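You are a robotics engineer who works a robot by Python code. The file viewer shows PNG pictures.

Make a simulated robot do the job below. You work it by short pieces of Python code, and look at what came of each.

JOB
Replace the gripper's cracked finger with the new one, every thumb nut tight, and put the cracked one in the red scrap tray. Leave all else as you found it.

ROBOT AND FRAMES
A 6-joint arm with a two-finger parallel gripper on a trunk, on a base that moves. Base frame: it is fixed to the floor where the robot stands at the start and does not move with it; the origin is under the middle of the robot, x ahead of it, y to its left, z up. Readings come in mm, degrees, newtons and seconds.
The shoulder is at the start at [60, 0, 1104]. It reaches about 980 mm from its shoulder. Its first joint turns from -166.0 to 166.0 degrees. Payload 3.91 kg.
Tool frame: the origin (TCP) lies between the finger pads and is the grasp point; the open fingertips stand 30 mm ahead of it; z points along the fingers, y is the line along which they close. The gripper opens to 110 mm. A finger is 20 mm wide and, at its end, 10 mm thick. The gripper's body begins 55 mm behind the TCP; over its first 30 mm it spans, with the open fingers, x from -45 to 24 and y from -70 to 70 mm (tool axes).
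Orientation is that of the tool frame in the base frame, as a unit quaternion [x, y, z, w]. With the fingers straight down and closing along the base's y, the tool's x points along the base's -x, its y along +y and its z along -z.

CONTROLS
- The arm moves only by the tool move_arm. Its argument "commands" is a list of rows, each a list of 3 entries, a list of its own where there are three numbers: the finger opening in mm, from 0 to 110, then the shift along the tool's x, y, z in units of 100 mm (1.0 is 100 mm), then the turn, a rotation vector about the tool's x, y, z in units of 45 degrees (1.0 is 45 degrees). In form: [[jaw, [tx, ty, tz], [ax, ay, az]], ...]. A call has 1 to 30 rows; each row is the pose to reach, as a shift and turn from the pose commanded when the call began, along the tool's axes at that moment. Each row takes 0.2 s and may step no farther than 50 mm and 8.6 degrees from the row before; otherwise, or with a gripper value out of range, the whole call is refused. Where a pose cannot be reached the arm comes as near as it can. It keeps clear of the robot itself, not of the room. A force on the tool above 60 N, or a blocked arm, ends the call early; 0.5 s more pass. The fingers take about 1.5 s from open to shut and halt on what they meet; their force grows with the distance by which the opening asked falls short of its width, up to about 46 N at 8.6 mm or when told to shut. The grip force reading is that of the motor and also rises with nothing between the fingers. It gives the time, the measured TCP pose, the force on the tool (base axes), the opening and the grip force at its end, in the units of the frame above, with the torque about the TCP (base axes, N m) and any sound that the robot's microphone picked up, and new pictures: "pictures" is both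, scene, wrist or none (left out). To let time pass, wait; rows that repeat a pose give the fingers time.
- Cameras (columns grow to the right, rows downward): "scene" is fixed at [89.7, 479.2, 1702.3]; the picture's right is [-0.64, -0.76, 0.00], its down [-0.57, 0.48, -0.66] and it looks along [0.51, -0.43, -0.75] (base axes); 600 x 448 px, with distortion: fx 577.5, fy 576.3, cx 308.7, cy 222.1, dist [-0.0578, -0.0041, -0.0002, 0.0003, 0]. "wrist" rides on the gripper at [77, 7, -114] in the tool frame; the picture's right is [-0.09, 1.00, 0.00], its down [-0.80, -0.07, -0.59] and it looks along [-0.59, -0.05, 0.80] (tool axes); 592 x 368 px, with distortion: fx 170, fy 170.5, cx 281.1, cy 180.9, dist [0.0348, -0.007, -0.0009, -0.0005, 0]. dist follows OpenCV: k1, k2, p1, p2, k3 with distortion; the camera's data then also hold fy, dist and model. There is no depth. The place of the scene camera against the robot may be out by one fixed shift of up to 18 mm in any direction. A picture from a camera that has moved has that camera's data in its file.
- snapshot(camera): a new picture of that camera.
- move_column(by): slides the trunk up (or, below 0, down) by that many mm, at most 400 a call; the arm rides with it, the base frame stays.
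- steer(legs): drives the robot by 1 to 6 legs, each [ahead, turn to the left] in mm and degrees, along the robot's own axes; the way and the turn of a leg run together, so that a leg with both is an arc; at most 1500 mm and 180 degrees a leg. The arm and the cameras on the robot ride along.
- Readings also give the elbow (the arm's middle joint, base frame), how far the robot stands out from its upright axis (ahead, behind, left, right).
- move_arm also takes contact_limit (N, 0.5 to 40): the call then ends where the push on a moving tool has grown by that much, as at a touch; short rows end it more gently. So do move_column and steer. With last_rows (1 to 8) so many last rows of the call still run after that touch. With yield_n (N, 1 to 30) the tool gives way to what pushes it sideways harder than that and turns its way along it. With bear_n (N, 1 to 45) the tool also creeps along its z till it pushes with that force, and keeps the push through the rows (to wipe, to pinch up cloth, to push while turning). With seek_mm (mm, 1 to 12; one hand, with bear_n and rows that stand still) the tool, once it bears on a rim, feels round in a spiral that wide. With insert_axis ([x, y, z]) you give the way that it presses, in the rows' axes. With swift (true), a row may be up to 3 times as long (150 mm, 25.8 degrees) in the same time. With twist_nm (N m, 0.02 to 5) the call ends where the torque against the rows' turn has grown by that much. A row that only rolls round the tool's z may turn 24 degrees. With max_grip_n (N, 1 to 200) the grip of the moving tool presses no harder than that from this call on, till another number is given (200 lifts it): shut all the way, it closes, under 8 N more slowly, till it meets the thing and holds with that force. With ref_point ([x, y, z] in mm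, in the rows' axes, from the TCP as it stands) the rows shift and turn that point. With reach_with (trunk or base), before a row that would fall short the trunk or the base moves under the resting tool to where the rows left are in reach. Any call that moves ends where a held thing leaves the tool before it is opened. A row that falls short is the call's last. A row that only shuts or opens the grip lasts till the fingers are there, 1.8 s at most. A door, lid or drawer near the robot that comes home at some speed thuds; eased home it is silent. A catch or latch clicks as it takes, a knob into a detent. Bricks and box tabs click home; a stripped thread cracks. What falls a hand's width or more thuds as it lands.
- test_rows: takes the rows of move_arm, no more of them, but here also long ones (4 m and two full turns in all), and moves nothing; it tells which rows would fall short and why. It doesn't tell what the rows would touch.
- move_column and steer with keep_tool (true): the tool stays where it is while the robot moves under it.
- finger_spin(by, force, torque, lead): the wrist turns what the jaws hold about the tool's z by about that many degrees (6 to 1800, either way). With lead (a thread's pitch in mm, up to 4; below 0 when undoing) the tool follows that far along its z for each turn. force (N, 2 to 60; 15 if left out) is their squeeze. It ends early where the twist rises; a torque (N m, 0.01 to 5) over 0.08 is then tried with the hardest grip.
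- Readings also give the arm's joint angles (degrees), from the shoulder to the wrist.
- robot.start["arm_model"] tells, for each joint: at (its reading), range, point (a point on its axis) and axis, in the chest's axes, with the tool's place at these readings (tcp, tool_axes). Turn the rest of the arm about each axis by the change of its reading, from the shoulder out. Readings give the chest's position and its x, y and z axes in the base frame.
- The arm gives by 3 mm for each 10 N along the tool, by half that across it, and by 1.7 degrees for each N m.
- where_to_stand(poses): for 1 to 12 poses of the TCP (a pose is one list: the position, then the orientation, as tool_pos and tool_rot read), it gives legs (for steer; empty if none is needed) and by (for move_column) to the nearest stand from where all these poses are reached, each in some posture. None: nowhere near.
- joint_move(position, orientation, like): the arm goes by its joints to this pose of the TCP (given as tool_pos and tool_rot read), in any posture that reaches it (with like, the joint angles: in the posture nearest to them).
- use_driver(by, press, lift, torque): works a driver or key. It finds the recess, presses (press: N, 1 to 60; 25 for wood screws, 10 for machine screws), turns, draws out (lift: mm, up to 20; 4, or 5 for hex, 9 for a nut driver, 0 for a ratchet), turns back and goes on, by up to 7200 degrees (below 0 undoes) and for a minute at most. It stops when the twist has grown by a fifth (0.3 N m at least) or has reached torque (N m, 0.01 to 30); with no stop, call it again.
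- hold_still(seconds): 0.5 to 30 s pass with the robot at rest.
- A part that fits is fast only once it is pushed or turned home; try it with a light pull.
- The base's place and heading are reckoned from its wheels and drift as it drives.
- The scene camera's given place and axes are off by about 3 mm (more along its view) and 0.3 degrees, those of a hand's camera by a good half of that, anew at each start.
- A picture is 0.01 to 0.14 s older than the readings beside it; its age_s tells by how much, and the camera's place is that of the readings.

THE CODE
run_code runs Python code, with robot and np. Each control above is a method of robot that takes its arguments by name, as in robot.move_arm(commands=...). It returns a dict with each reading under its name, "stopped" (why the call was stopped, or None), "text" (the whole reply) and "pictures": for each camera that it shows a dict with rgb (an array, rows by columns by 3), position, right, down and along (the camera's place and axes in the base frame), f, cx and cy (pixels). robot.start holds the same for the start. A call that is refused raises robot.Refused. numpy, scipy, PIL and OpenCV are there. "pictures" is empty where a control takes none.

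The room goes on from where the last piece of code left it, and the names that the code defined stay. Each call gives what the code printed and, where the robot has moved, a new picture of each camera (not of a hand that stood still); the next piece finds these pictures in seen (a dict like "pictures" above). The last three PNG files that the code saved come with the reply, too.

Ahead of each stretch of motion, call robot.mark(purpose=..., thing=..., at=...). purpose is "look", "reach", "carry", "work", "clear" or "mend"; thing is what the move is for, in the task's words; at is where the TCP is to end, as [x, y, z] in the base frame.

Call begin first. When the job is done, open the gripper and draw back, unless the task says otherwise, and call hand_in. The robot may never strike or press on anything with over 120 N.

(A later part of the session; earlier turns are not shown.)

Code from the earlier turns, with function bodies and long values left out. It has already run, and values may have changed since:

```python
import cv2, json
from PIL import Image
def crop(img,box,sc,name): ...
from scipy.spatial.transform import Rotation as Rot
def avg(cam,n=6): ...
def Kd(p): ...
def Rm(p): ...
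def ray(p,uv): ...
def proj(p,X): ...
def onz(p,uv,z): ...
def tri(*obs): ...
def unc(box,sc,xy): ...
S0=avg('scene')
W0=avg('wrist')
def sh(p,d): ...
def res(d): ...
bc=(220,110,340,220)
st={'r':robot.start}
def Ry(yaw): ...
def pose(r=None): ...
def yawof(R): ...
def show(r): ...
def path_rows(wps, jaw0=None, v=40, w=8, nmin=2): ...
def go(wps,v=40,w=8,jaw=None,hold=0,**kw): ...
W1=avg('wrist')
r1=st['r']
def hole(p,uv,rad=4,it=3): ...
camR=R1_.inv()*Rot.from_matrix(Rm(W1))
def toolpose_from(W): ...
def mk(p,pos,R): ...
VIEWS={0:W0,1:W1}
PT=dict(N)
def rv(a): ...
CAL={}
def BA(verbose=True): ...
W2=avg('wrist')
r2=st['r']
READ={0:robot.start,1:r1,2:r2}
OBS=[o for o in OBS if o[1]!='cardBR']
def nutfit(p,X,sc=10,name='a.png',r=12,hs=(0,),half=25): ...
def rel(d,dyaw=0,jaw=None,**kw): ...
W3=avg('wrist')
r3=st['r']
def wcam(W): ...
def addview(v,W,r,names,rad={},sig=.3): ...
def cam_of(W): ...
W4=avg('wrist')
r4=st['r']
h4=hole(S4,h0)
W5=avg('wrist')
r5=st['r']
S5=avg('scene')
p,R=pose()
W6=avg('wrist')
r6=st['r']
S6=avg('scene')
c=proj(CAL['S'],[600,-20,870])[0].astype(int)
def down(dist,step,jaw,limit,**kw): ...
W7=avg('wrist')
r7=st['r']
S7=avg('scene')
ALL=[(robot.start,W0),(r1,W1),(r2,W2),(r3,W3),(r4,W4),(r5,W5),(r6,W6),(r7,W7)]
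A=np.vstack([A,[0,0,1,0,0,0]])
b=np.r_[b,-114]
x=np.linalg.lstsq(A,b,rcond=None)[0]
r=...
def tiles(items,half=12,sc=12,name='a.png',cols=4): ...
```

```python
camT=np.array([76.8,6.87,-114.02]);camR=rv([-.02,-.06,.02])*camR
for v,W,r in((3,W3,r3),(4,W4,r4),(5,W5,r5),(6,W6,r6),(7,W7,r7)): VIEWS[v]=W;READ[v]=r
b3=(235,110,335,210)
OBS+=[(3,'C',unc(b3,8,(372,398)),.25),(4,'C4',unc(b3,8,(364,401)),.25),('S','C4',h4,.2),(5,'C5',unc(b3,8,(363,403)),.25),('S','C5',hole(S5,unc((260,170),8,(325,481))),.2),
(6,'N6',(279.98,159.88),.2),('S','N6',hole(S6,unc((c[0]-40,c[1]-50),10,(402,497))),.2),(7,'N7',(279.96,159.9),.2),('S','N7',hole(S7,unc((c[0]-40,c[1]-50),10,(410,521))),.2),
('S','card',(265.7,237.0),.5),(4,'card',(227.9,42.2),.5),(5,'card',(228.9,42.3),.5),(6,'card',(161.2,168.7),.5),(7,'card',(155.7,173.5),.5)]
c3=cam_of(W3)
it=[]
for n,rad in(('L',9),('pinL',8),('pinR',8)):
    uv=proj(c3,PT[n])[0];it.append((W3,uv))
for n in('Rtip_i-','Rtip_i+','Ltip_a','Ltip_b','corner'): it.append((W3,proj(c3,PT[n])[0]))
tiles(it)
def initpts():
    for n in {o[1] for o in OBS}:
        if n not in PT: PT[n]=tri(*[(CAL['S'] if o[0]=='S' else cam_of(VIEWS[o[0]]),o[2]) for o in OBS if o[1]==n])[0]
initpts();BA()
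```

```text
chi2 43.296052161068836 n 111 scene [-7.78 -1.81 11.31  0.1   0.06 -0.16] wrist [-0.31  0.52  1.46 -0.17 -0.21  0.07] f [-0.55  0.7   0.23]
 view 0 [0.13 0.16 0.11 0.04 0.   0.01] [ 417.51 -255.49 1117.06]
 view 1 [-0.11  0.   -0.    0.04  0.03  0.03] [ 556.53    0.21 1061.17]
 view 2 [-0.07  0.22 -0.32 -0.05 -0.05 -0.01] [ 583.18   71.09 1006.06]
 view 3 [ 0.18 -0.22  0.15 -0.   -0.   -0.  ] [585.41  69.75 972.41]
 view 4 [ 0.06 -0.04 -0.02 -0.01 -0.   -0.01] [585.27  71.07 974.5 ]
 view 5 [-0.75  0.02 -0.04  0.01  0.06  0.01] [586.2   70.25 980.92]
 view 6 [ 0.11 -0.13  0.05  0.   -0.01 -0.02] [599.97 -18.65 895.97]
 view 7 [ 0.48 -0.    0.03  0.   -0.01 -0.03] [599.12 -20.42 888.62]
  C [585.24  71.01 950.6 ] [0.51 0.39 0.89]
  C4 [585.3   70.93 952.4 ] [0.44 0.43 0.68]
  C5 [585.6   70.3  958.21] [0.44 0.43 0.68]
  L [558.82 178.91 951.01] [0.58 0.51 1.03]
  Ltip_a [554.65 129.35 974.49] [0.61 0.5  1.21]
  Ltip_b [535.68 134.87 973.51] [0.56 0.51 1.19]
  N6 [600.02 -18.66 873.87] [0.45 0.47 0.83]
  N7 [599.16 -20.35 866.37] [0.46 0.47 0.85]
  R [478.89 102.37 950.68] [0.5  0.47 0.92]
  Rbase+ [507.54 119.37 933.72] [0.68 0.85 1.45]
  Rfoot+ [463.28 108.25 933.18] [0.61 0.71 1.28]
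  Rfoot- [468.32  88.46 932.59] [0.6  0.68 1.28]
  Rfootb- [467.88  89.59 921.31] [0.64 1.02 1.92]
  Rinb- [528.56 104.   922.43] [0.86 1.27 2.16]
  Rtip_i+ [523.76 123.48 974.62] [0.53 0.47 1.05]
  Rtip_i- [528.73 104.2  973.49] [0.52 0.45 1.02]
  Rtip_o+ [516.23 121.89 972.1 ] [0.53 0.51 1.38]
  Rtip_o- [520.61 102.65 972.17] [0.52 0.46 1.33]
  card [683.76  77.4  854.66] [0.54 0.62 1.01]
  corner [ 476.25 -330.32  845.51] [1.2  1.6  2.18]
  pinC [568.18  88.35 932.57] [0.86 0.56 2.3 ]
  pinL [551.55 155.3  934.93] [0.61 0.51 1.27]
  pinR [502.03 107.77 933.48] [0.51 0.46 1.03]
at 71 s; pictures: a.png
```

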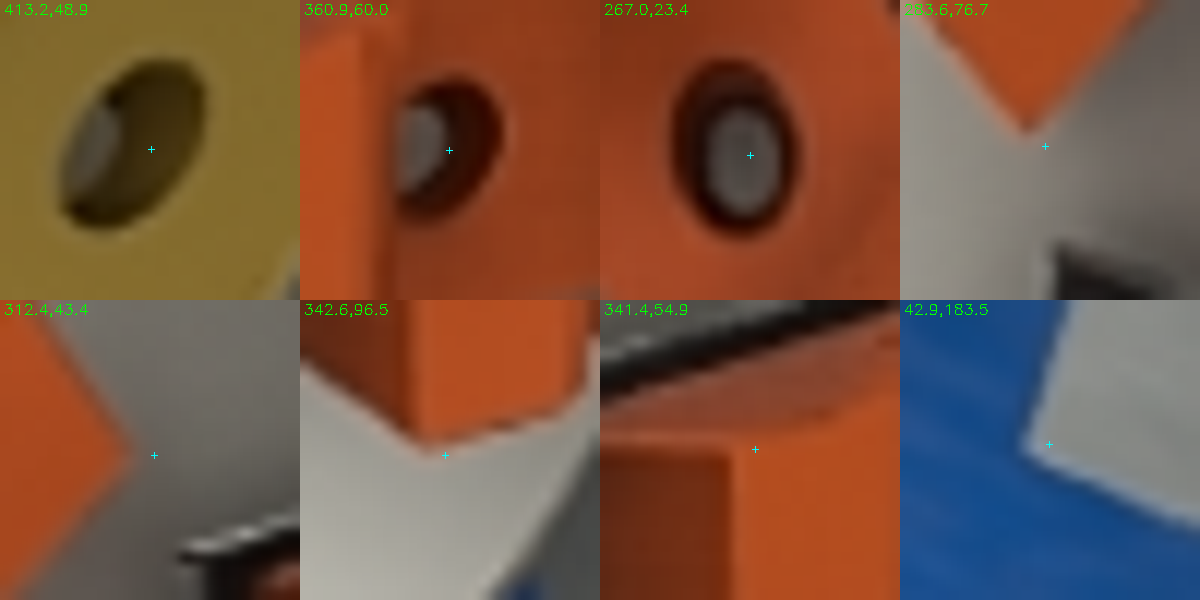

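```python
def jawto(j,n=1,**kw):
    st['jaw']=j;return show(robot.move_arm(commands=[[j,[0,0,0],[0,0,0]]]*n,**kw))
ctr=(PT['C']+PT['L']+PT['R'])/3;thC=-46.3
uC=np.array([np.cos(np.radians(thC)),np.sin(np.radians(thC)),0])
G=ctr+30*uC;G[2]=957;print(G)
robot.mark(purpose='clear',thing='thumb nut',at=[600,-20,915])
jawto(36)
robot.mark(purpose='reach',thing='cracked finger',at=[float(a) for a in G])
p,R=pose()
go([(p+[0,0,28],R,36),([598,-8,965],R,36),([585,35,1005],Ry(133.7),36),([G[0]+3,G[1]-3,1010],Ry(133.7),36)],jaw=36,v=28)
W8=avg('wrist');r8=st['r'];S8=avg('scene');print(toolpose_from(W8)[0])
crop(W8['rgb'],(195,70,365,210),6,'a.png');crop(S8['rgb'],(260,170,360,290),8,'b.png')
print(hole(S8,proj(CAL['S'],PT['N7'])[0]),hole(S7,proj(CAL['S'],PT['N7'])[0]))
```

```text
[561.71  95.74 957.  ]
t 71.8 pos [600.8 -19.8 887.9] yaw 134.21 tilt [-0.02  0.26] F [0.9, -0.8, 0.0] T [0.0, 0.05, -0.02] w 35.5 gf 0.0 stop None
t 74.3 pos [ 563.8   94.  1009.5] yaw 133.84 tilt [-0.03 -0.36] F [-0.1, -0.4, 0.2] T [-0.01, 0.02, 0.04] w 35.5 gf 0.1 stop None
[ 565.05   93.09 1010.36]
[332.51 233.54] [332.57 233.66]
at 74 s; pictures: scene, wrist, a.png, b.png
```

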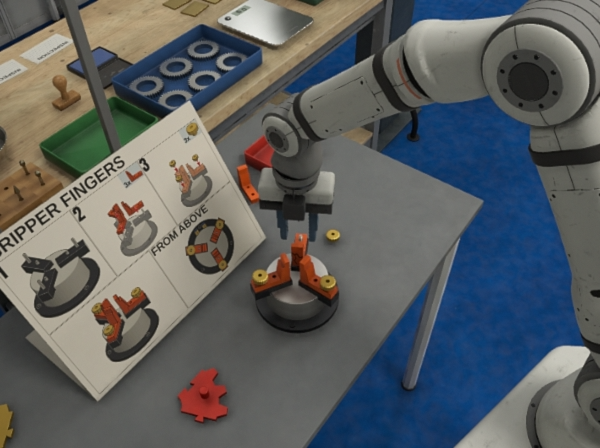

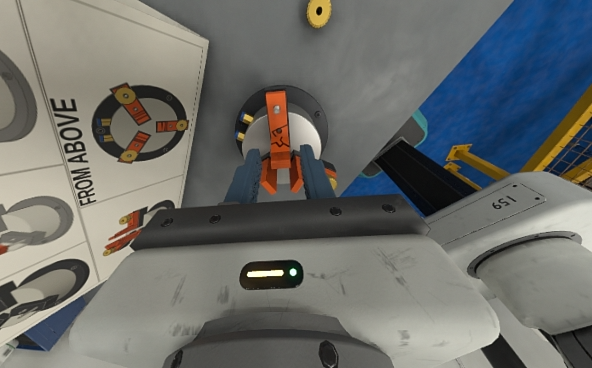

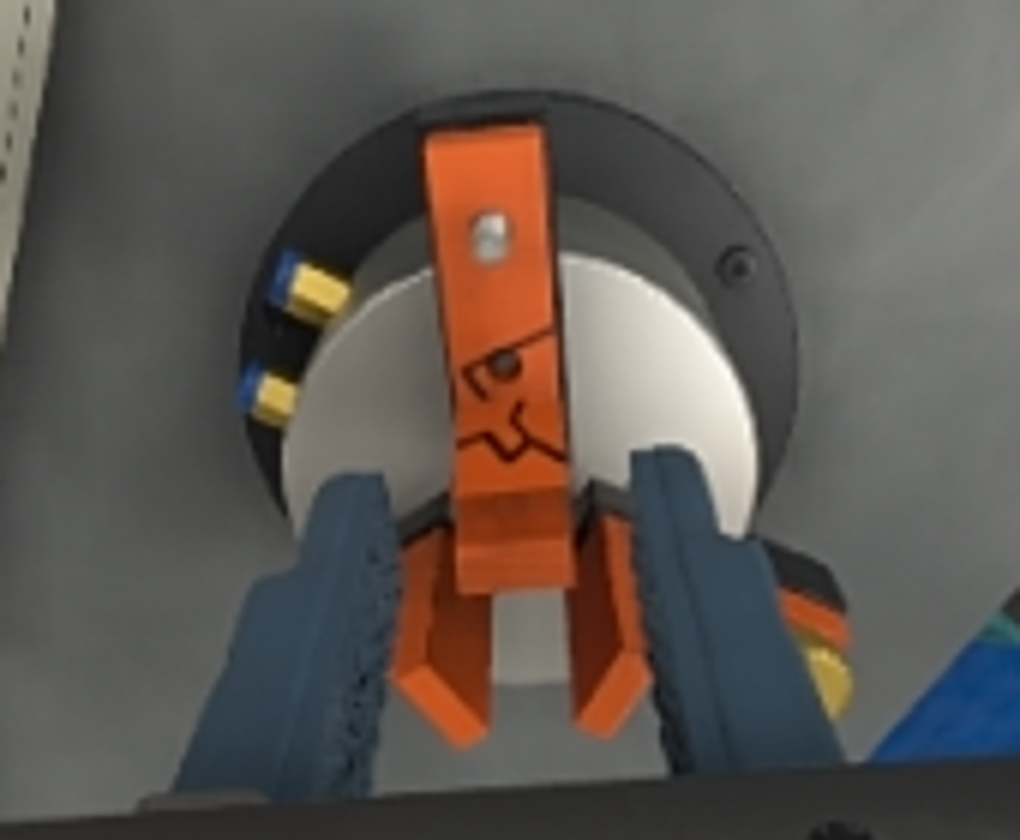

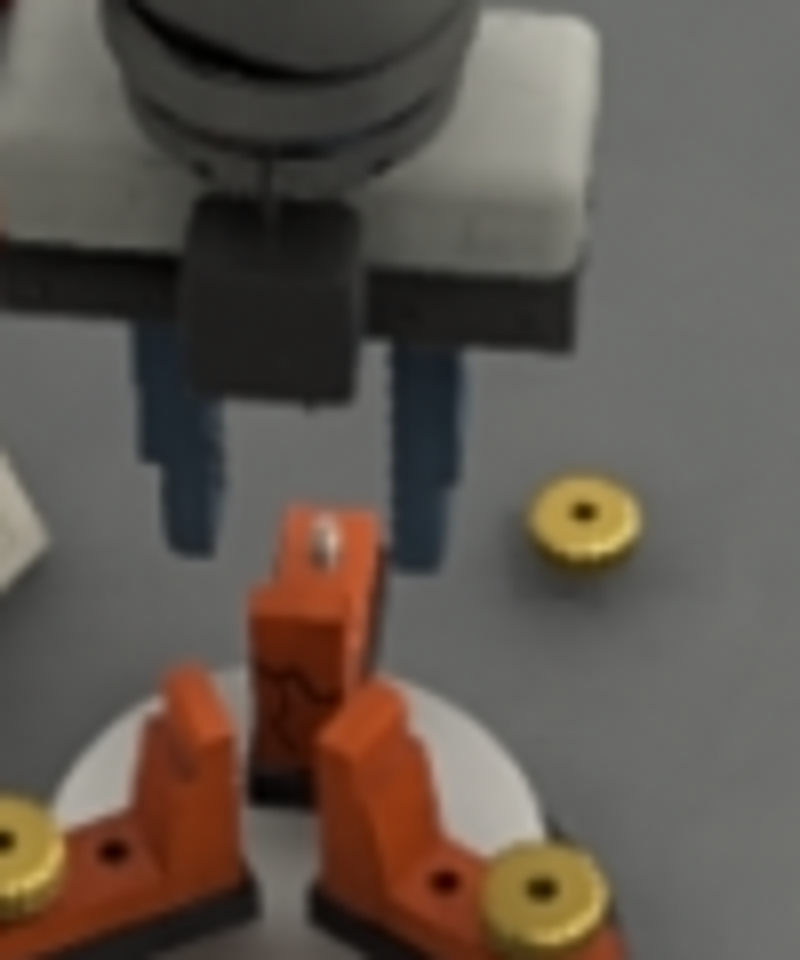

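```python
VIEWS[8]=W8;READ[8]=r8;b8=(195,70)
OBS+=[(3,'L',(411.6,48.5),.3),(3,'pinR',(265.9,22.9),.3),(3,'Rtip_i-',(232.1,75.8),.4),(3,'Rtip_i+',(310.8,42.9),.4),(3,'Ltip_a',(340.9,96.4),.4),(3,'Ltip_b',(339.5,55.1),.4),(3,'corner',(40.5,183.9),.6)]
OBS+=[(8,'pinC',unc(b8,6,(505,364)),.3),(8,'Nt',hole(W8,(318.5,11.5),6),.3),('S','Nt',hole(S8,proj(CAL['S'],PT['N7'])[0]),.2),
 (8,'Rtip_i-',unc(b8,6,(574,721)),.5) if False else (8,'Rtip_i+',unc(b8,6,(574,721)),.5),(8,'Rtip_i-',unc(b8,6,(623,649)),.5),(8,'Ltip_b',unc(b8,6,(492,729)),.5),(8,'Ltip_a',unc(b8,6,(427,663)),.5),(8,'card',(208.8,39.3),1)]
initpts();BA()
c8=CAL['W'][8]
def uv_of(X): 
    d=np.array(X)-ctr;return np.array([d@uC,d@np.cross([0,0,1],uC),X[2]])
ctr=(PT['C']+PT['L']+PT['R'])/3
for n,xy,z in[('footL',(425,146),933.5),('footR',(545,141),933.5),('tipiL',(459,594),974),('tipiR',(574,586),974),('tipoL',(456,562),974),('tipoR',(574,555),974),('studtop',(491,246),946),('pin',(505,364),933.5)]:
    print(n,uv_of(onz(c8,unc(b8,6,xy),z)))
print(uv_of(CAL['T'][8][0]),yawof(CAL['T'][8][1]),np.degrees(CAL['T'][8][1].apply([0,0,1])[:2]))
```

```text
chi2 5470.842305178265 n 138 scene [-4.23 -7.49 15.27  0.42  0.29 -0.12] wrist [-0.46  1.73  3.18  0.21 -0.49  0.1 ] f [-0.62  0.35  0.38]
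 view 0 [ 0.16  1.06  1.02  0.15  0.02 -0.03] [ 417.55 -254.59 1117.97]
 view 1 [-0.44 -0.01  0.46  0.01 -0.12 -0.04] [ 556.2     0.2  1061.64]
 view 2 [-0.59 -1.86  0.81  0.75 -0.54  0.09] [ 582.66   69.01 1007.19]
 view 3 [ 2.93  2.28 -5.44 -0.87  0.53  0.04] [588.16  72.25 966.82]
 view 4 [ 0.33 -0.19 -0.02 -0.02 -0.02 -0.02] [585.54  70.92 974.5 ]
 view 5 [-0.48 -0.14 -0.04 -0.    0.04  0.  ] [586.47  70.09 980.91]
 view 6 [ 0.2   0.09  0.1   0.01 -0.01 -0.01] [600.06 -18.42 896.02]
 view 7 [ 0.57  0.23  0.11  0.01 -0.02 -0.02] [599.21 -20.18 888.69]
 view 8 [-2.67 -1.45  2.95  0.09  0.03 -0.02] [ 562.38   91.64 1013.31]
  C [586.88  71.56 948.4 ] [0.39 0.33 0.69]
  C4 [585.55  70.35 952.75] [0.43 0.42 0.68]
  C5 [585.85  69.7  958.57] [0.43 0.42 0.67]
  L [559.82 177.12 950.42] [0.45 0.46 0.78]
  Ltip_a [555.19 128.97 975.21] [0.42 0.4  0.84]
  Ltip_b [537.15 134.17 974.6 ] [0.4  0.41 0.86]
  N6 [599.81 -18.64 873.91] [0.44 0.45 0.81]
  N7 [598.93 -20.3  866.4 ] [0.45 0.45 0.83]
  Nt [598.38 -19.89 867.76] [0.54 0.6  1.41]
  R [480.15 101.27 950.34] [0.41 0.41 0.72]
  Rbase+ [508.79 118.22 933.3 ] [0.6  0.81 1.32]
  Rfoot+ [464.77 107.13 932.65] [0.52 0.66 1.13]
  Rfoot- [469.75  87.49 932.14] [0.52 0.64 1.15]
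  Rfootb- [469.46  88.69 920.79] [0.56 0.97 1.82]
  Rinb- [529.81 102.93 922.18] [0.8  1.22 2.06]
  Rtip_i+ [525.94 123.86 973.31] [0.39 0.38 0.78]
  Rtip_i- [523.12  94.21 986.87] [0.38 0.34 0.71]
  Rtip_o+ [516.81 119.89 973.46] [0.42 0.46 1.25]
  Rtip_o- [521.13 100.93 973.78] [0.42 0.41 1.2 ]
  card [682.92  77.55 854.93] [0.49 0.57 0.98]
  corner [ 477.23 -328.93  849.85] [0.97 1.37 1.61]
  pinC [567.78  86.98 936.53] [0.4  0.41 1.07]
  pinL [552.66 153.96 934.14] [0.5  0.46 1.1 ]
  pinR [504.6  108.13 930.05] [0.39 0.37 0.83]
footL [ 75.9    7.66 933.5 ]
footR [ 74.86 -12.49 933.5 ]
tipiL [ 12.87   8.05 974.  ]
tipiR [ 12.69 -12.04 974.  ]
tipoL [ 19.31   7.75 974.  ]
tipoR [ 18.87 -12.4  974.  ]
studtop [ 62.39  -2.3  946.  ]
pin [ 37.88  -2.08 933.5 ]
[  31.97   -2.75 1013.31] 133.70366921606998 [ 0.05 -0.34]
at 74 s; pictures: none, as the robot has not moved
```

```python
OBS=[(o[0],o[1],(282.1,75.8),o[3]) if (o[0],o[1])==(3,'Rtip_i-') else o for o in OBS]
BA();c8=CAL['W'][8]
ctr=(PT['C']+PT['L']+PT['R'])/3
for n,xy,z in[('footL',(425,146),933.5),('footR',(545,141),933.5),('tipiL',(459,594),974),('tipiR',(574,586),974),('tipoL',(456,562),974),('tipoR',(574,555),974),('studtop',(491,246),946),('pin',(505,364),933.5)]:
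    print(n,uv_of(onz(c8,unc(b8,6,xy),z)))
print(uv_of(CAL['T'][8][0]),yawof(CAL['T'][8][1]),np.degrees(CAL['T'][8][1].apply([0,0,1])[:2]))
for n in 'CLR':d=PT[n]-ctr;print(np.degrees(np.arctan2(d[1],d[0])),np.hypot(*d[:2]))
```

```text
chi2 63.02732499808155 n 138 scene [-7.97 -1.27 11.44  0.1   0.04 -0.19] wrist [-0.51  0.52  1.84 -0.18 -0.24  0.12] f [-0.58  0.61  0.34]
 view 0 [ 0.08  0.12 -0.05 -0.    0.02  0.01] [ 417.47 -255.53 1116.9 ]
 view 1 [-0.01 -0.11 -0.12 -0.02  0.04 -0.  ] [ 556.63    0.1  1061.06]
 view 2 [ 0.18  0.17 -0.58 -0.04 -0.06 -0.03] [ 583.43   71.04 1005.8 ]
 view 3 [ 0.3  -0.16  0.08  0.03 -0.03  0.04] [585.53  69.81 972.33]
 view 4 [ 0.3  -0.03 -0.03 -0.02 -0.01 -0.02] [585.5   71.08 974.49]
 view 5 [-0.52  0.04 -0.05  0.    0.05  0.01] [586.43  70.27 980.9 ]
 view 6 [ 0.24 -0.08  0.09  0.01 -0.01 -0.02] [600.1 -18.6 896. ]
 view 7 [ 0.61  0.05  0.07  0.   -0.02 -0.04] [599.25 -20.36 888.66]
 view 8 [-1.15  0.    0.57 -0.    0.1  -0.01] [ 563.9    93.09 1010.92]
  C [585.77  70.85 949.88] [0.39 0.33 0.7 ]
  C4 [585.45  70.99 952.28] [0.43 0.42 0.68]
  C5 [585.75  70.37 958.1 ] [0.43 0.42 0.68]
  L [559.44 178.86 950.23] [0.45 0.46 0.78]
  Ltip_a [555.28 129.13 973.67] [0.42 0.41 0.84]
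  Ltip_b [536.29 134.63 972.86] [0.41 0.42 0.86]
  N6 [600.1  -18.54 873.84] [0.45 0.45 0.82]
  N7 [599.23 -20.23 866.35] [0.45 0.45 0.83]
  Nt [599.83 -20.32 866.06] [0.54 0.61 1.41]
  R [479.36 102.28 949.96] [0.41 0.41 0.71]
  Rbase+ [508.05 119.27 932.98] [0.6  0.82 1.31]
  Rfoot+ [463.75 108.18 932.43] [0.53 0.67 1.12]
  Rfoot- [468.77  88.37 931.87] [0.52 0.64 1.14]
  Rfootb- [468.34  89.5  920.59] [0.56 0.99 1.83]
  Rinb- [529.07 103.84 921.73] [0.8  1.24 2.07]
  Rtip_i+ [524.35 123.5  973.38] [0.4  0.38 0.78]
  Rtip_i- [529.15 104.15 972.97] [0.38 0.35 0.76]
  Rtip_o+ [516.75 121.8  971.4 ] [0.43 0.47 1.24]
  Rtip_o- [521.12 102.56 971.47] [0.42 0.41 1.19]
  card [683.77  77.27 854.63] [0.5  0.57 0.98]
  corner [ 475.98 -329.84  846.75] [0.98 1.38 1.64]
  pinC [568.79  88.39 932.01] [0.4  0.41 1.1 ]
  pinL [552.16 155.22 934.16] [0.5  0.46 1.1 ]
  pinR [502.57 107.75 932.65] [0.4  0.37 0.82]
footL [ 77.97   9.49 933.5 ]
footR [ 76.9  -10.52 933.5 ]
tipiL [ 15.54  10.17 974.  ]
tipiR [ 15.26  -9.71 974.  ]
tipoL [ 21.9    9.88 974.  ]
tipoR [ 21.35 -10.06 974.  ]
studtop [ 64.5   -0.29 946.  ]
pin [ 40.24  -0.18 933.5 ]
[  32.99   -0.57 1010.92] 133.7189160559899 [-0.02 -0.43]
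-46.411994637551814 64.17034522189866
73.76483198519414 64.08535085837084
-166.38958157697317 63.95641754565555
at 74 s; pictures: none, as the robot has not moved
```

```python
vC=np.cross([0,0,1],uC)
p,R=pose();d=-3*uC+.35*vC
go([(p+d+[0,0,-20],Ry(133.7),35.5),(p+d+[0,0,-54],Ry(133.7),35.5)],jaw=35.5,v=18)
W9=avg('wrist');r9=st['r']
jawto(0,max_grip_n=30)
W10=avg('wrist');r10=st['r'];S10=avg('scene');print(toolpose_from(W9)[0],toolpose_from(W10)[0])
crop(W9['rgb'],(205,70,355,210),6,'a.png');crop(W10['rgb'],(205,70,355,210),6,'b.png');crop(S10['rgb'],(260,190,360,310),8,'c.png')
```

```text
t 76.0 pos [562.8  97.1 956.8] yaw 133.23 tilt [0.26 0.01] F [1.4, 0.1, 0.2] T [0.0, -0.01, -0.02] w 35.5 gf 0.1 stop None
t 77.1 pos [563.   97.2 956.2] yaw 133.23 tilt [0.26 0.01] F [0.4, 0.3, -0.9] T [0.02, 0.01, 0.0] w 19.8 gf 27.0 stop None
[562.66  96.15 957.8 ] [562.56  95.15 957.6 ]
at 77 s; pictures: scene, wrist, a.png, b.png, c.png
```

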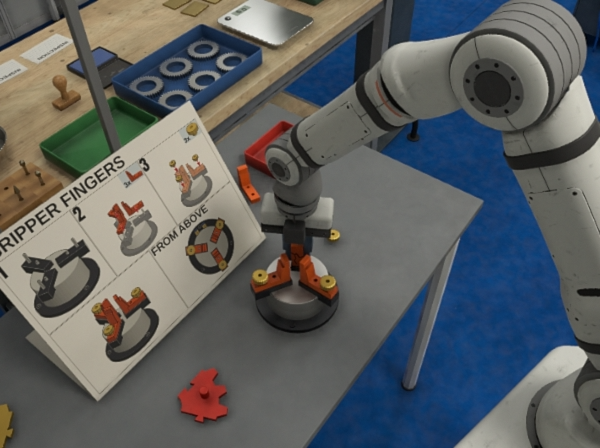

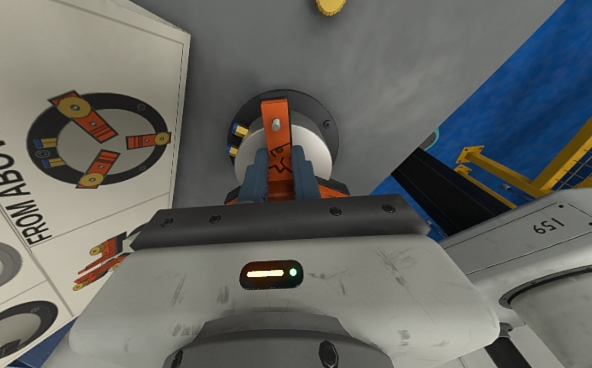

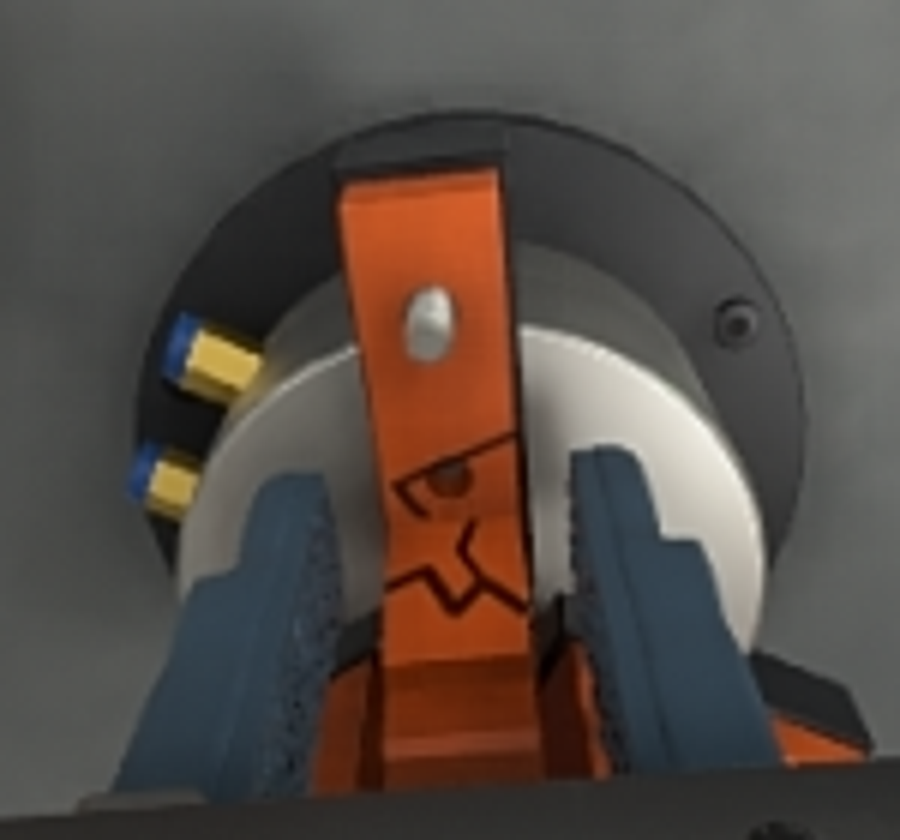

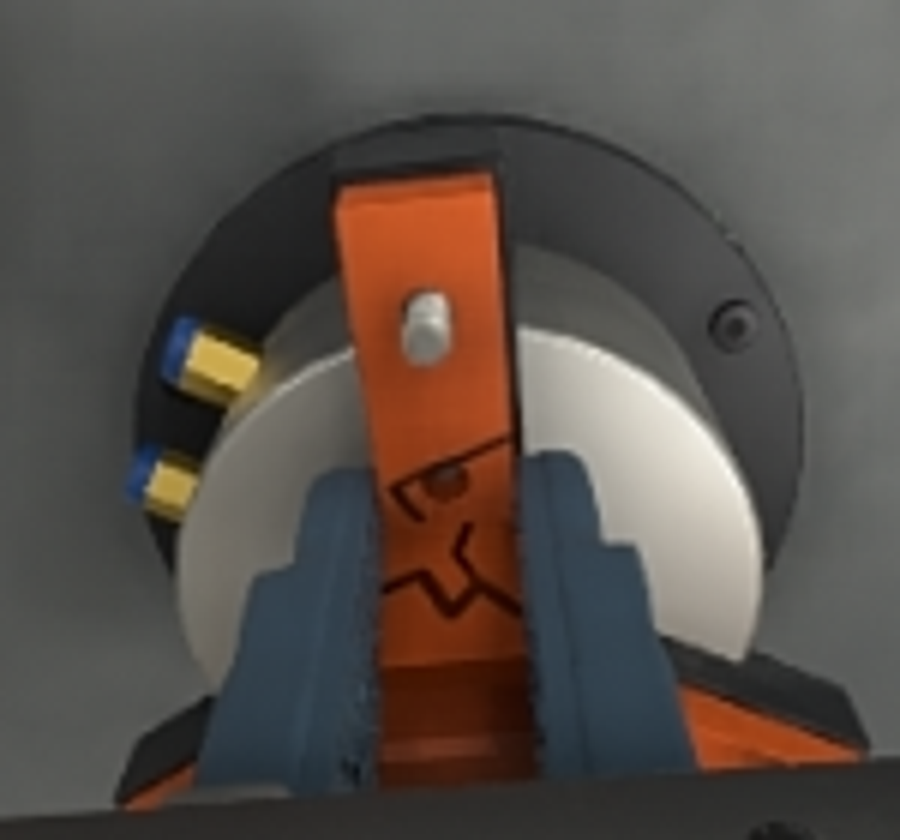

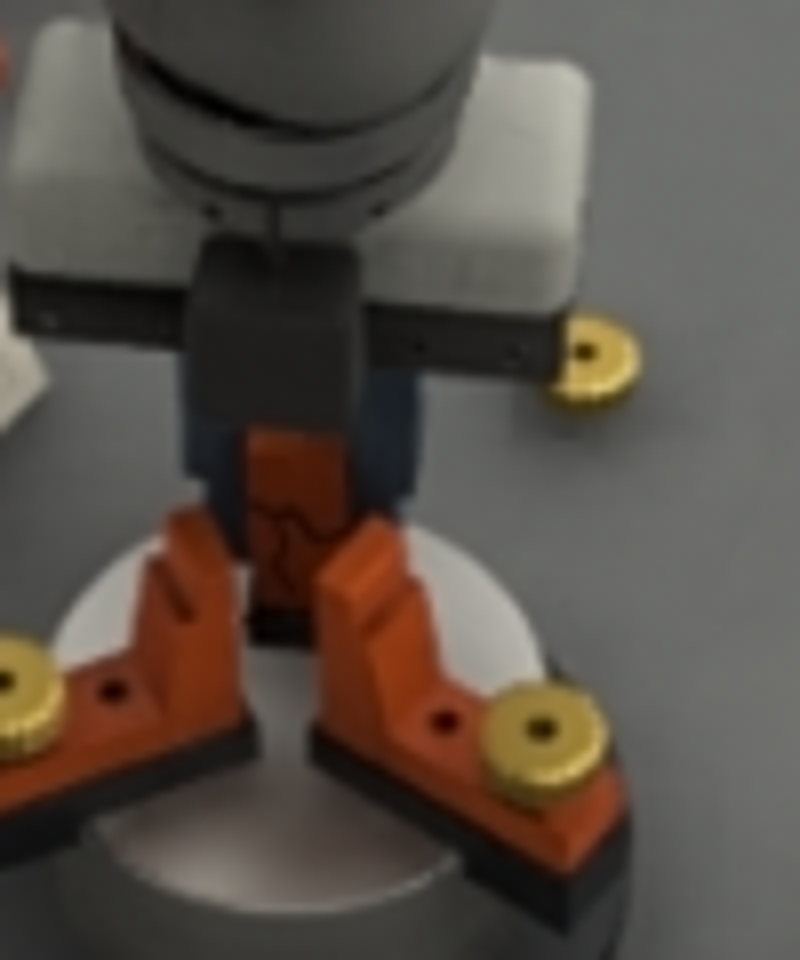

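```python
for n,xy in[('a',(440,428)),('b',(172,300)),('c',(440,72)),('d',(700,190))]: print(n,onz(CAL['S'],unc(bc,7,xy),880))
robot.mark(purpose='carry',thing='cracked finger',at=[865,-96,889])
r=down(-32,-4,0,12)
W11=avg('wrist');r11=st['r'];S11=avg('scene');print(toolpose_from(W11)[0])
crop(W11['rgb'],(205,70,355,210),6,'b.png');crop(S11['rgb'],(260,190,360,310),8,'c.png')
```

```text
a [787.34 -47.54 880.  ]
b [885.72 -20.31 880.  ]
c [ 919.37 -152.73  880.  ]
d [ 819.58 -178.44  880.  ]
t 79.1 pos [562.4  98.2 987.8] yaw 133.23 tilt [0.26 0.01] F [0.2, 0.0, 0.0] T [0.03, -0.02, -0.01] w 19.6 gf 26.9 stop None
[562.77  95.71 988.15]
at 79 s; pictures: scene, wrist, b.png, c.png
```

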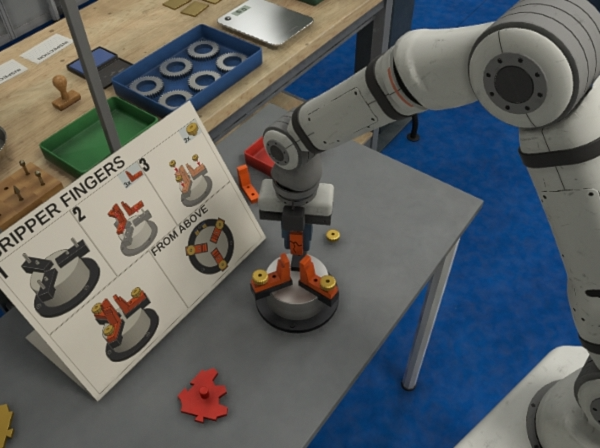

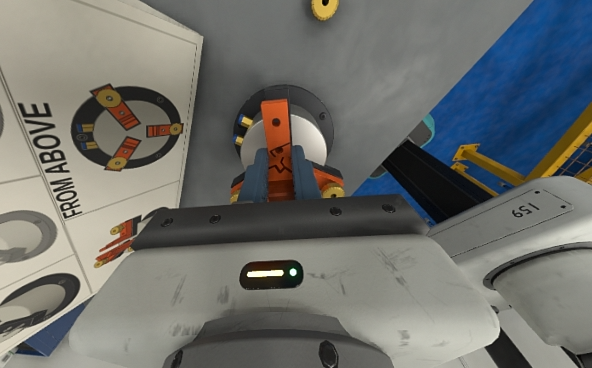

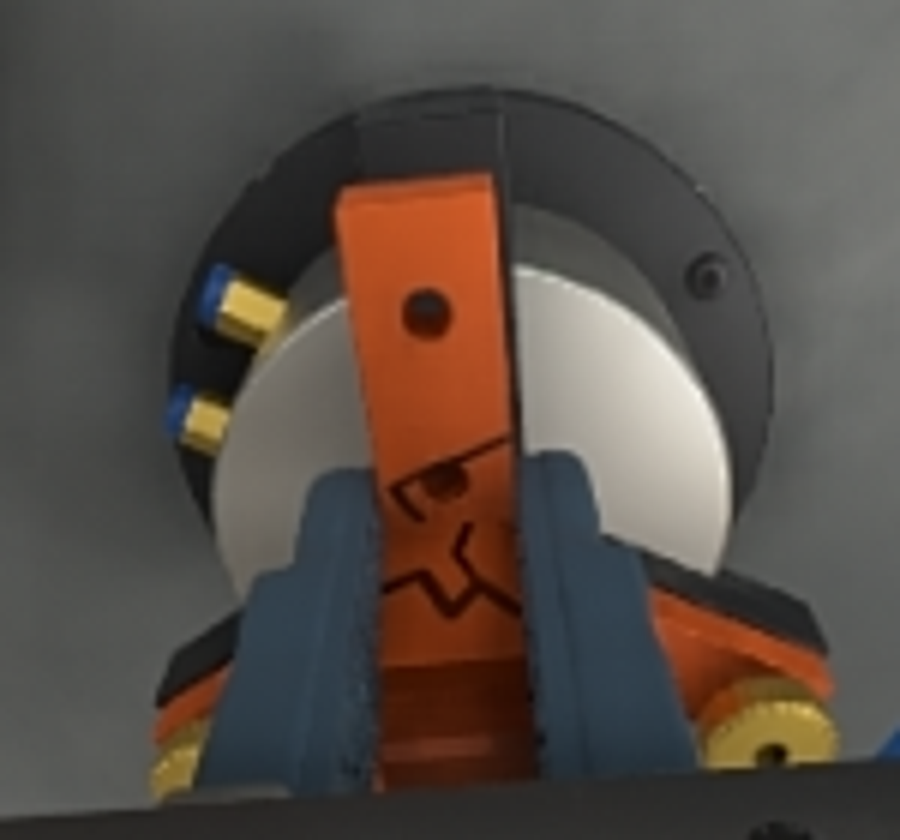

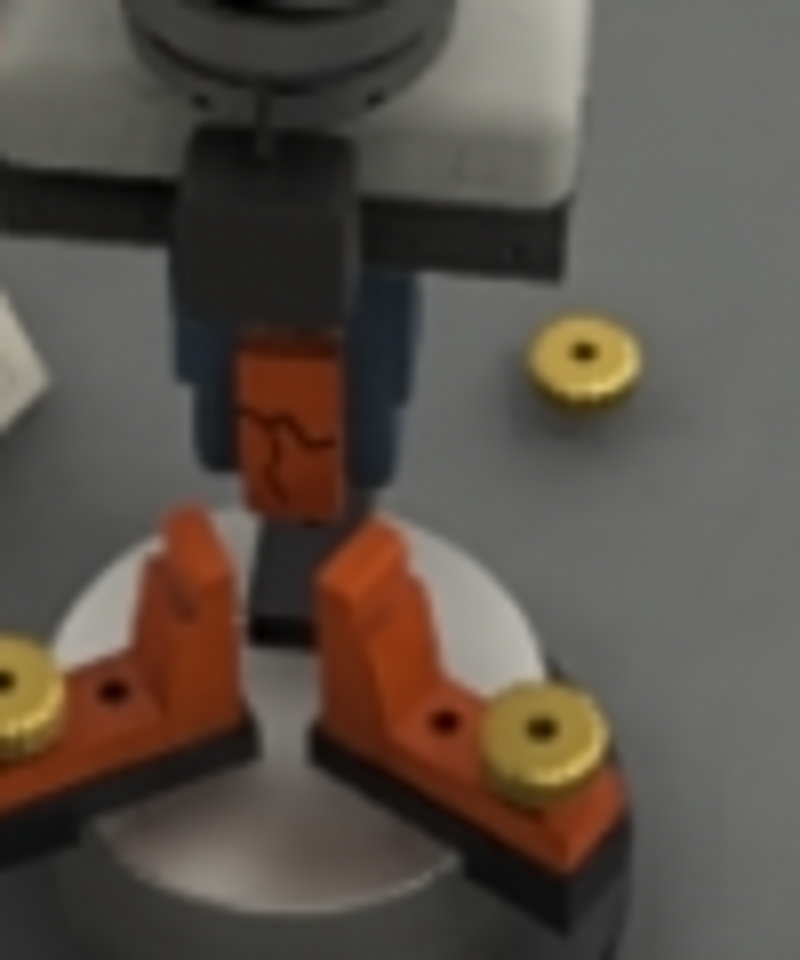

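```python
am=robot.start['arm_model'];P=np.array(am['point']);print(np.linalg.norm(P[3]-P[1]),np.linalg.norm(P[5]-P[3]))
h1=onz(CAL['S'],hole(S0,unc(bc,7,(231,589)),3.5),861);h2=onz(CAL['S'],hole(S0,unc(bc,7,(196,540)),3),861);print(h1,h2)
def test(p,R):
    p0,R0=pose();row=[0,[float(x) for x in R0.inv().apply(np.array(p)-p0)/100],[float(x) for x in np.degrees((R0.inv()*R).as_rotvec())/45]]
    print(p,robot.test_rows(commands=[row])['text'])
test([868,-94.5,890],Ry(20));test([823,-77,890],Ry(104));test([823,-77,940],Ry(104));test([824,23,886],Ry(-10));test([824,23,945],Ry(-10))
print(robot.where_to_stand(poses=[[868,-94.5,890]+list(Ry(20).as_quat()),[824,23,886]+list(Ry(-10).as_quat())])['text'])
```

```text
401.78571403174607 371.97846711872984
[789.51  30.49 861.  ] [814.83  24.81 861.  ]
[868, -94.5, 890] would fall short: row 1 (row 1: the arm is stretched; short by 49.0 mm and 14.0 degrees; no clear posture reaches the last pose from here; it does with the base 100.0 mm ahead and 0.0 to the left; with reach_with the robot looks for a place from which the rows are in reach)
[823, -77, 890] every row is in reach
[823, -77, 940] every row is in reach
[824, 23, 886] every row is in reach
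[824, 23, 945] every row is in reach
legs: [[225.0, 0.0]]
by: -200.0
at 79 s; pictures: scene, wrist
```

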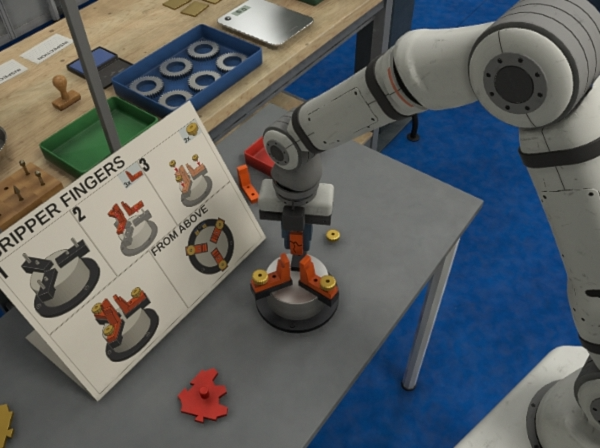

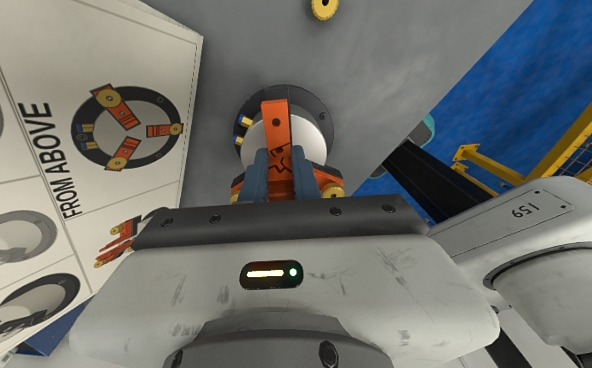

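```python
def lean(a,az=-6): return rv(-a*np.array([-np.sin(np.radians(az)),np.cos(np.radians(az)),0]))
RT=lean(8)*Ry(75);print(RT.apply([0,0,1]))
p,R=pose()
wps=[(p+[8,-8,22],R,0),([640,10,1015],lean(1)*Ry(116),0),([800,-70,968],lean(7)*Ry(82),0),([839,-82,942],RT,0),([842,-82,922],RT,0)]
rows=path_rows(wps,v=32);print(len(rows),robot.test_rows(commands=rows)['text'])
go(wps,jaw=0,v=32)
W12=avg('wrist');r12=st['r'];S12=avg('scene');print(toolpose_from(W12)[0],r12['joint angles'])
crop(W12['rgb'],(130,20,430,220),3.5,'b.png');crop(S12['rgb'],(220,90,340,300),5,'c.png')
```

```text
[ 0.14 -0.01 -0.99]
15 every row is in reach
t 82.5 pos [846.1 -82.8 931.1] yaw 75.03 tilt [ 7.89 -0.72] F [-0.8, 3.4, 16.4] T [-0.08, 0.15, -0.05] w 19.6 gf 26.9 stop None
[845.29 -83.62 931.78] [6.0, 73.6, 0.0, 29.6, 0.0, 68.9, -80.9]
at 82 s; pictures: scene, wrist, b.png, c.png
```

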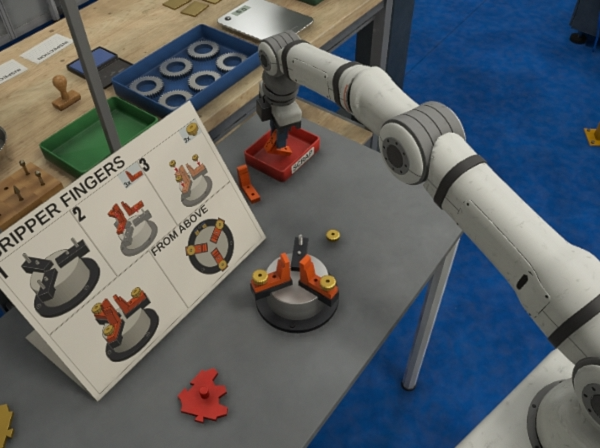

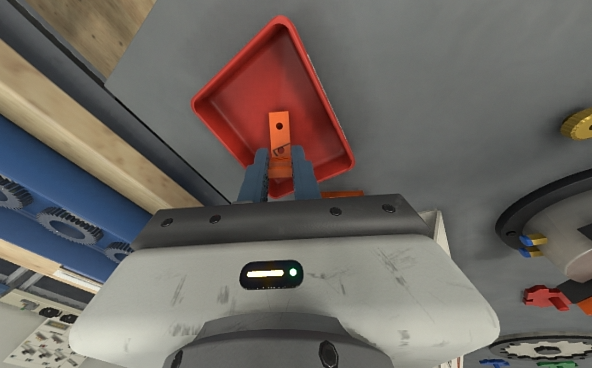

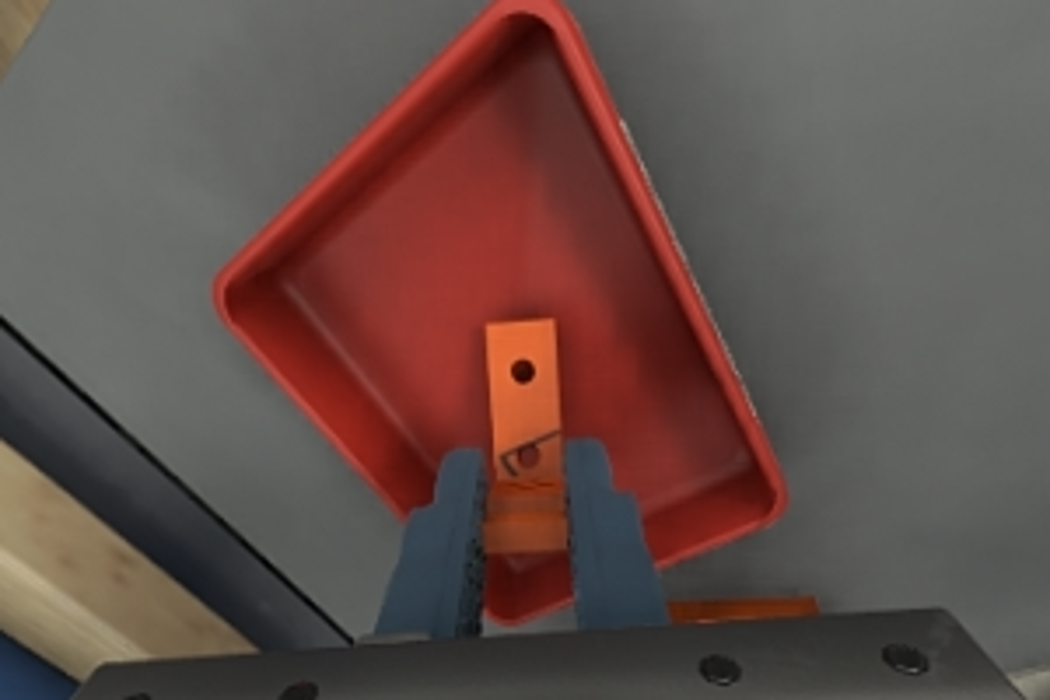

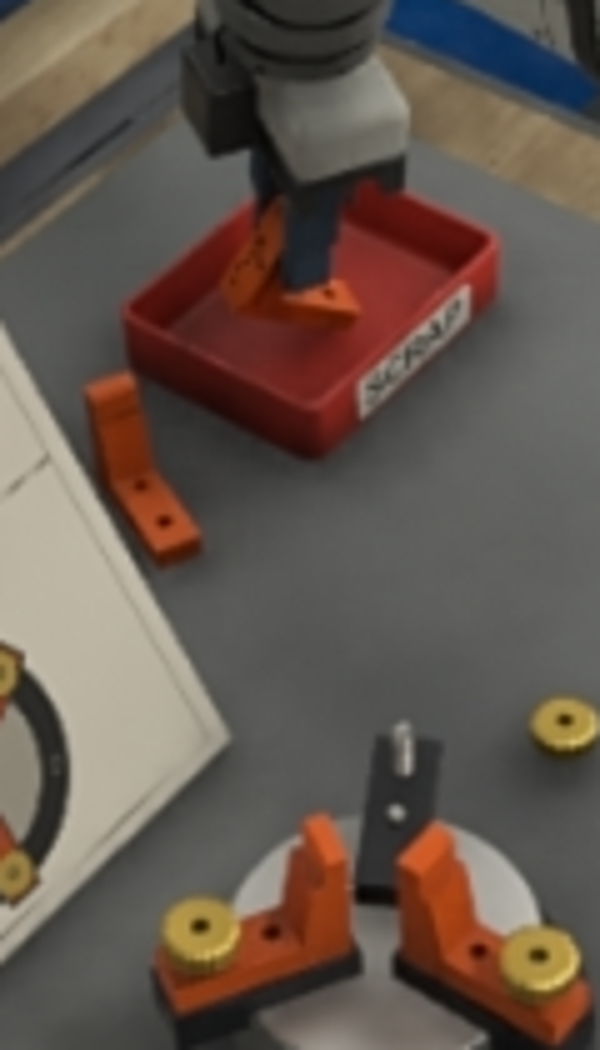

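```python
print(r12['text'])
d=np.abs(S12['rgb'].astype(float)-S0['rgb'].astype(float)).max(2)
Image.fromarray(np.clip(d*4,0,255).astype(np.uint8)).resize((1200,896)).save('a.png')
crop(S12['rgb'],(240,105,330,190),10,'b.png');crop(S12['rgb'],(275,222,330,277),16,'c.png')
for z in(922,934,946,953): print(z,(proj(CAL['S'],[PT['C'][0],PT['C'][1],z])[0]-(275,222)+.5)*16)
```

```text
time_s: 82.5
tool_pos: [846.1, -82.8, 931.1]
tool_rot: [-0.607, 0.792, -0.047, 0.051]
contact_force: [-0.8, 3.4, 16.4]
torque: [-0.08, 0.15, -0.05]
gripper_width: 19.6
finger_force: 26.9
joint angles: [6.0, 73.6, 0.0, 29.6, 0.0, 68.9, -80.9]
elbow: [450.5, -42.1, 1186.9]
joints allow a turn about the tool's z of: [250.0, -90.0]
trunk travel left (down, up): [-529.0, 81.0]
robot x, y, heading: [1.2, 1.4, -0.1]
stands out: [898.0, 260.0, 263.0, 263.0]
chest position: [-1.4, 0.1, 1103.8]
chest axes: [[1.0, 0.0, 0.0015], [0.0, 1.0, -0.0004], [-0.0015, 0.0004, 1.0]]
922 [412.85 347.14]
934 [411.56 277.97]
946 [410.25 207.55]
953 [409.48 165.88]
at 82 s; pictures: a.png, b.png, c.png
```

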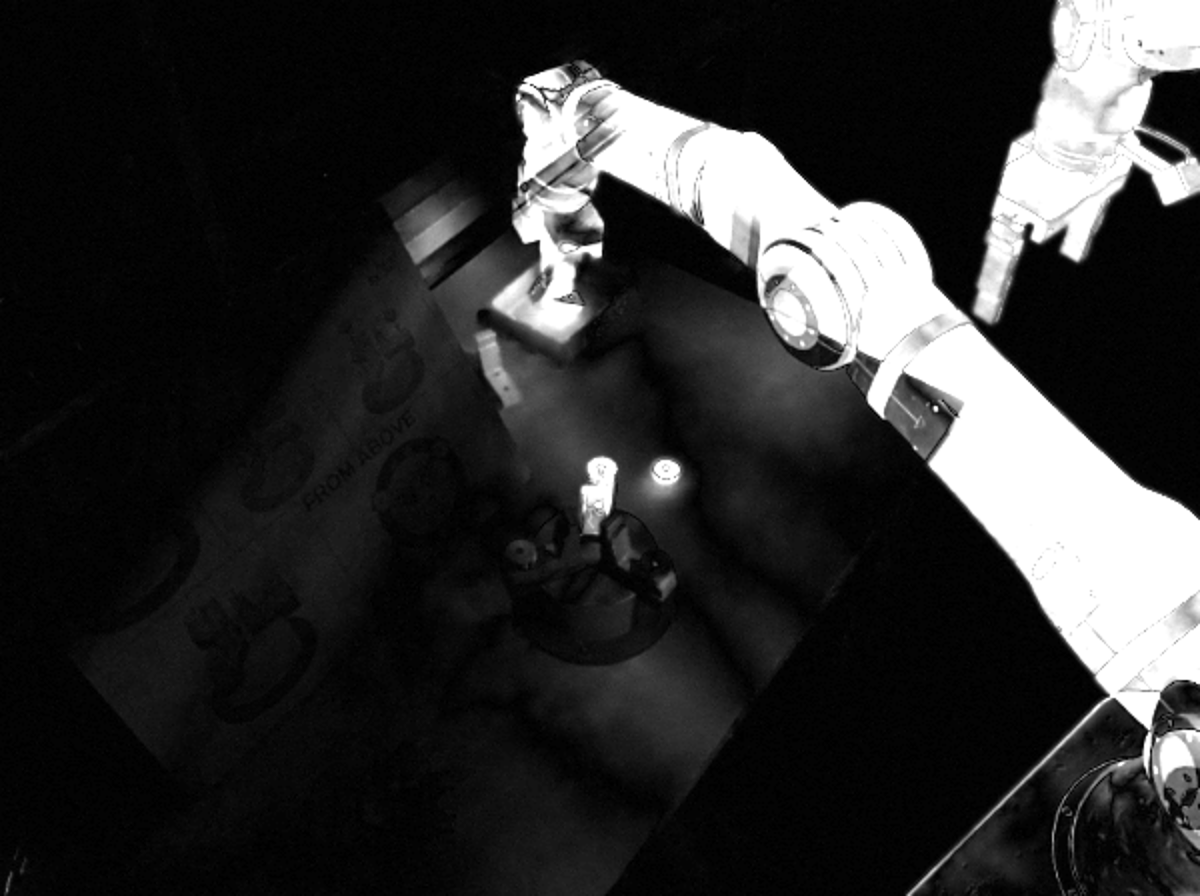

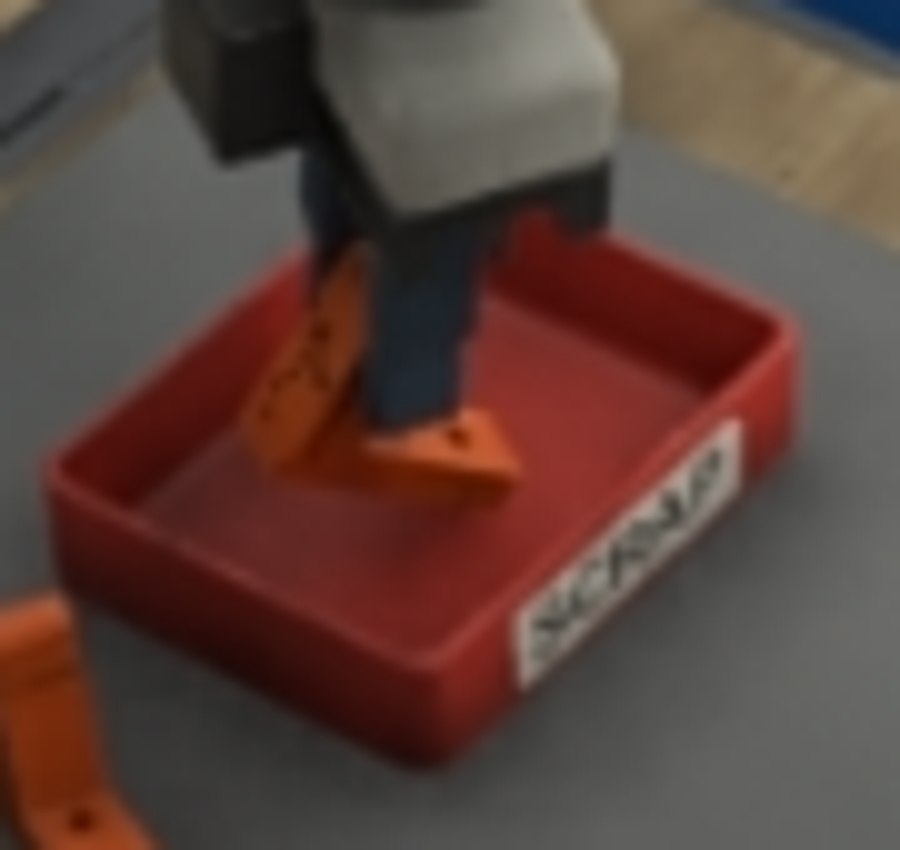

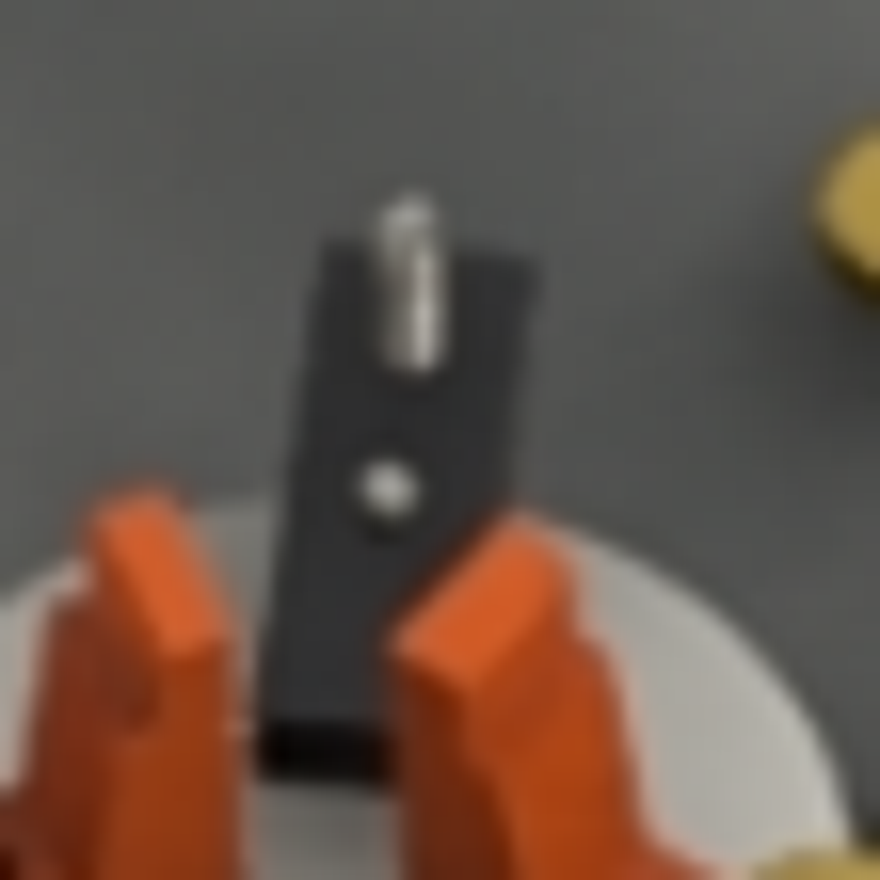

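```python
robot.mark(purpose='mend',thing='cracked finger',at=[849,-63,914])
rows=[[0,[-.19*s,0,.08*s*s],[0,0,0]] for s in np.linspace(0,1,9)[1:].tolist()]
print(robot.test_rows(commands=rows)['text'])
show(robot.move_arm(commands=rows,max_grip_n=6))
W13=avg('wrist');r13=st['r'];S13=avg('scene');print(toolpose_from(W13)[0],r13['joint angles'])
crop(W13['rgb'],(130,20,430,220),3.5,'a.png');crop(S13['rgb'],(230,105,330,210),9,'b.png')
```

```text
every row is in reach
t 84.4 pos [849.4 -64.2 915.3] yaw 75.50 tilt [ 7.81 -0.75] F [0.0, -0.6, 1.6] T [-0.02, 0.03, 0.02] w 19.7 gf 5.7 stop None
[849.4  -66.88 915.91] [4.7, 74.9, 0.0, 29.3, -0.2, 67.9, -80.1]
at 84 s; pictures: scene, wrist, a.png, b.png
```

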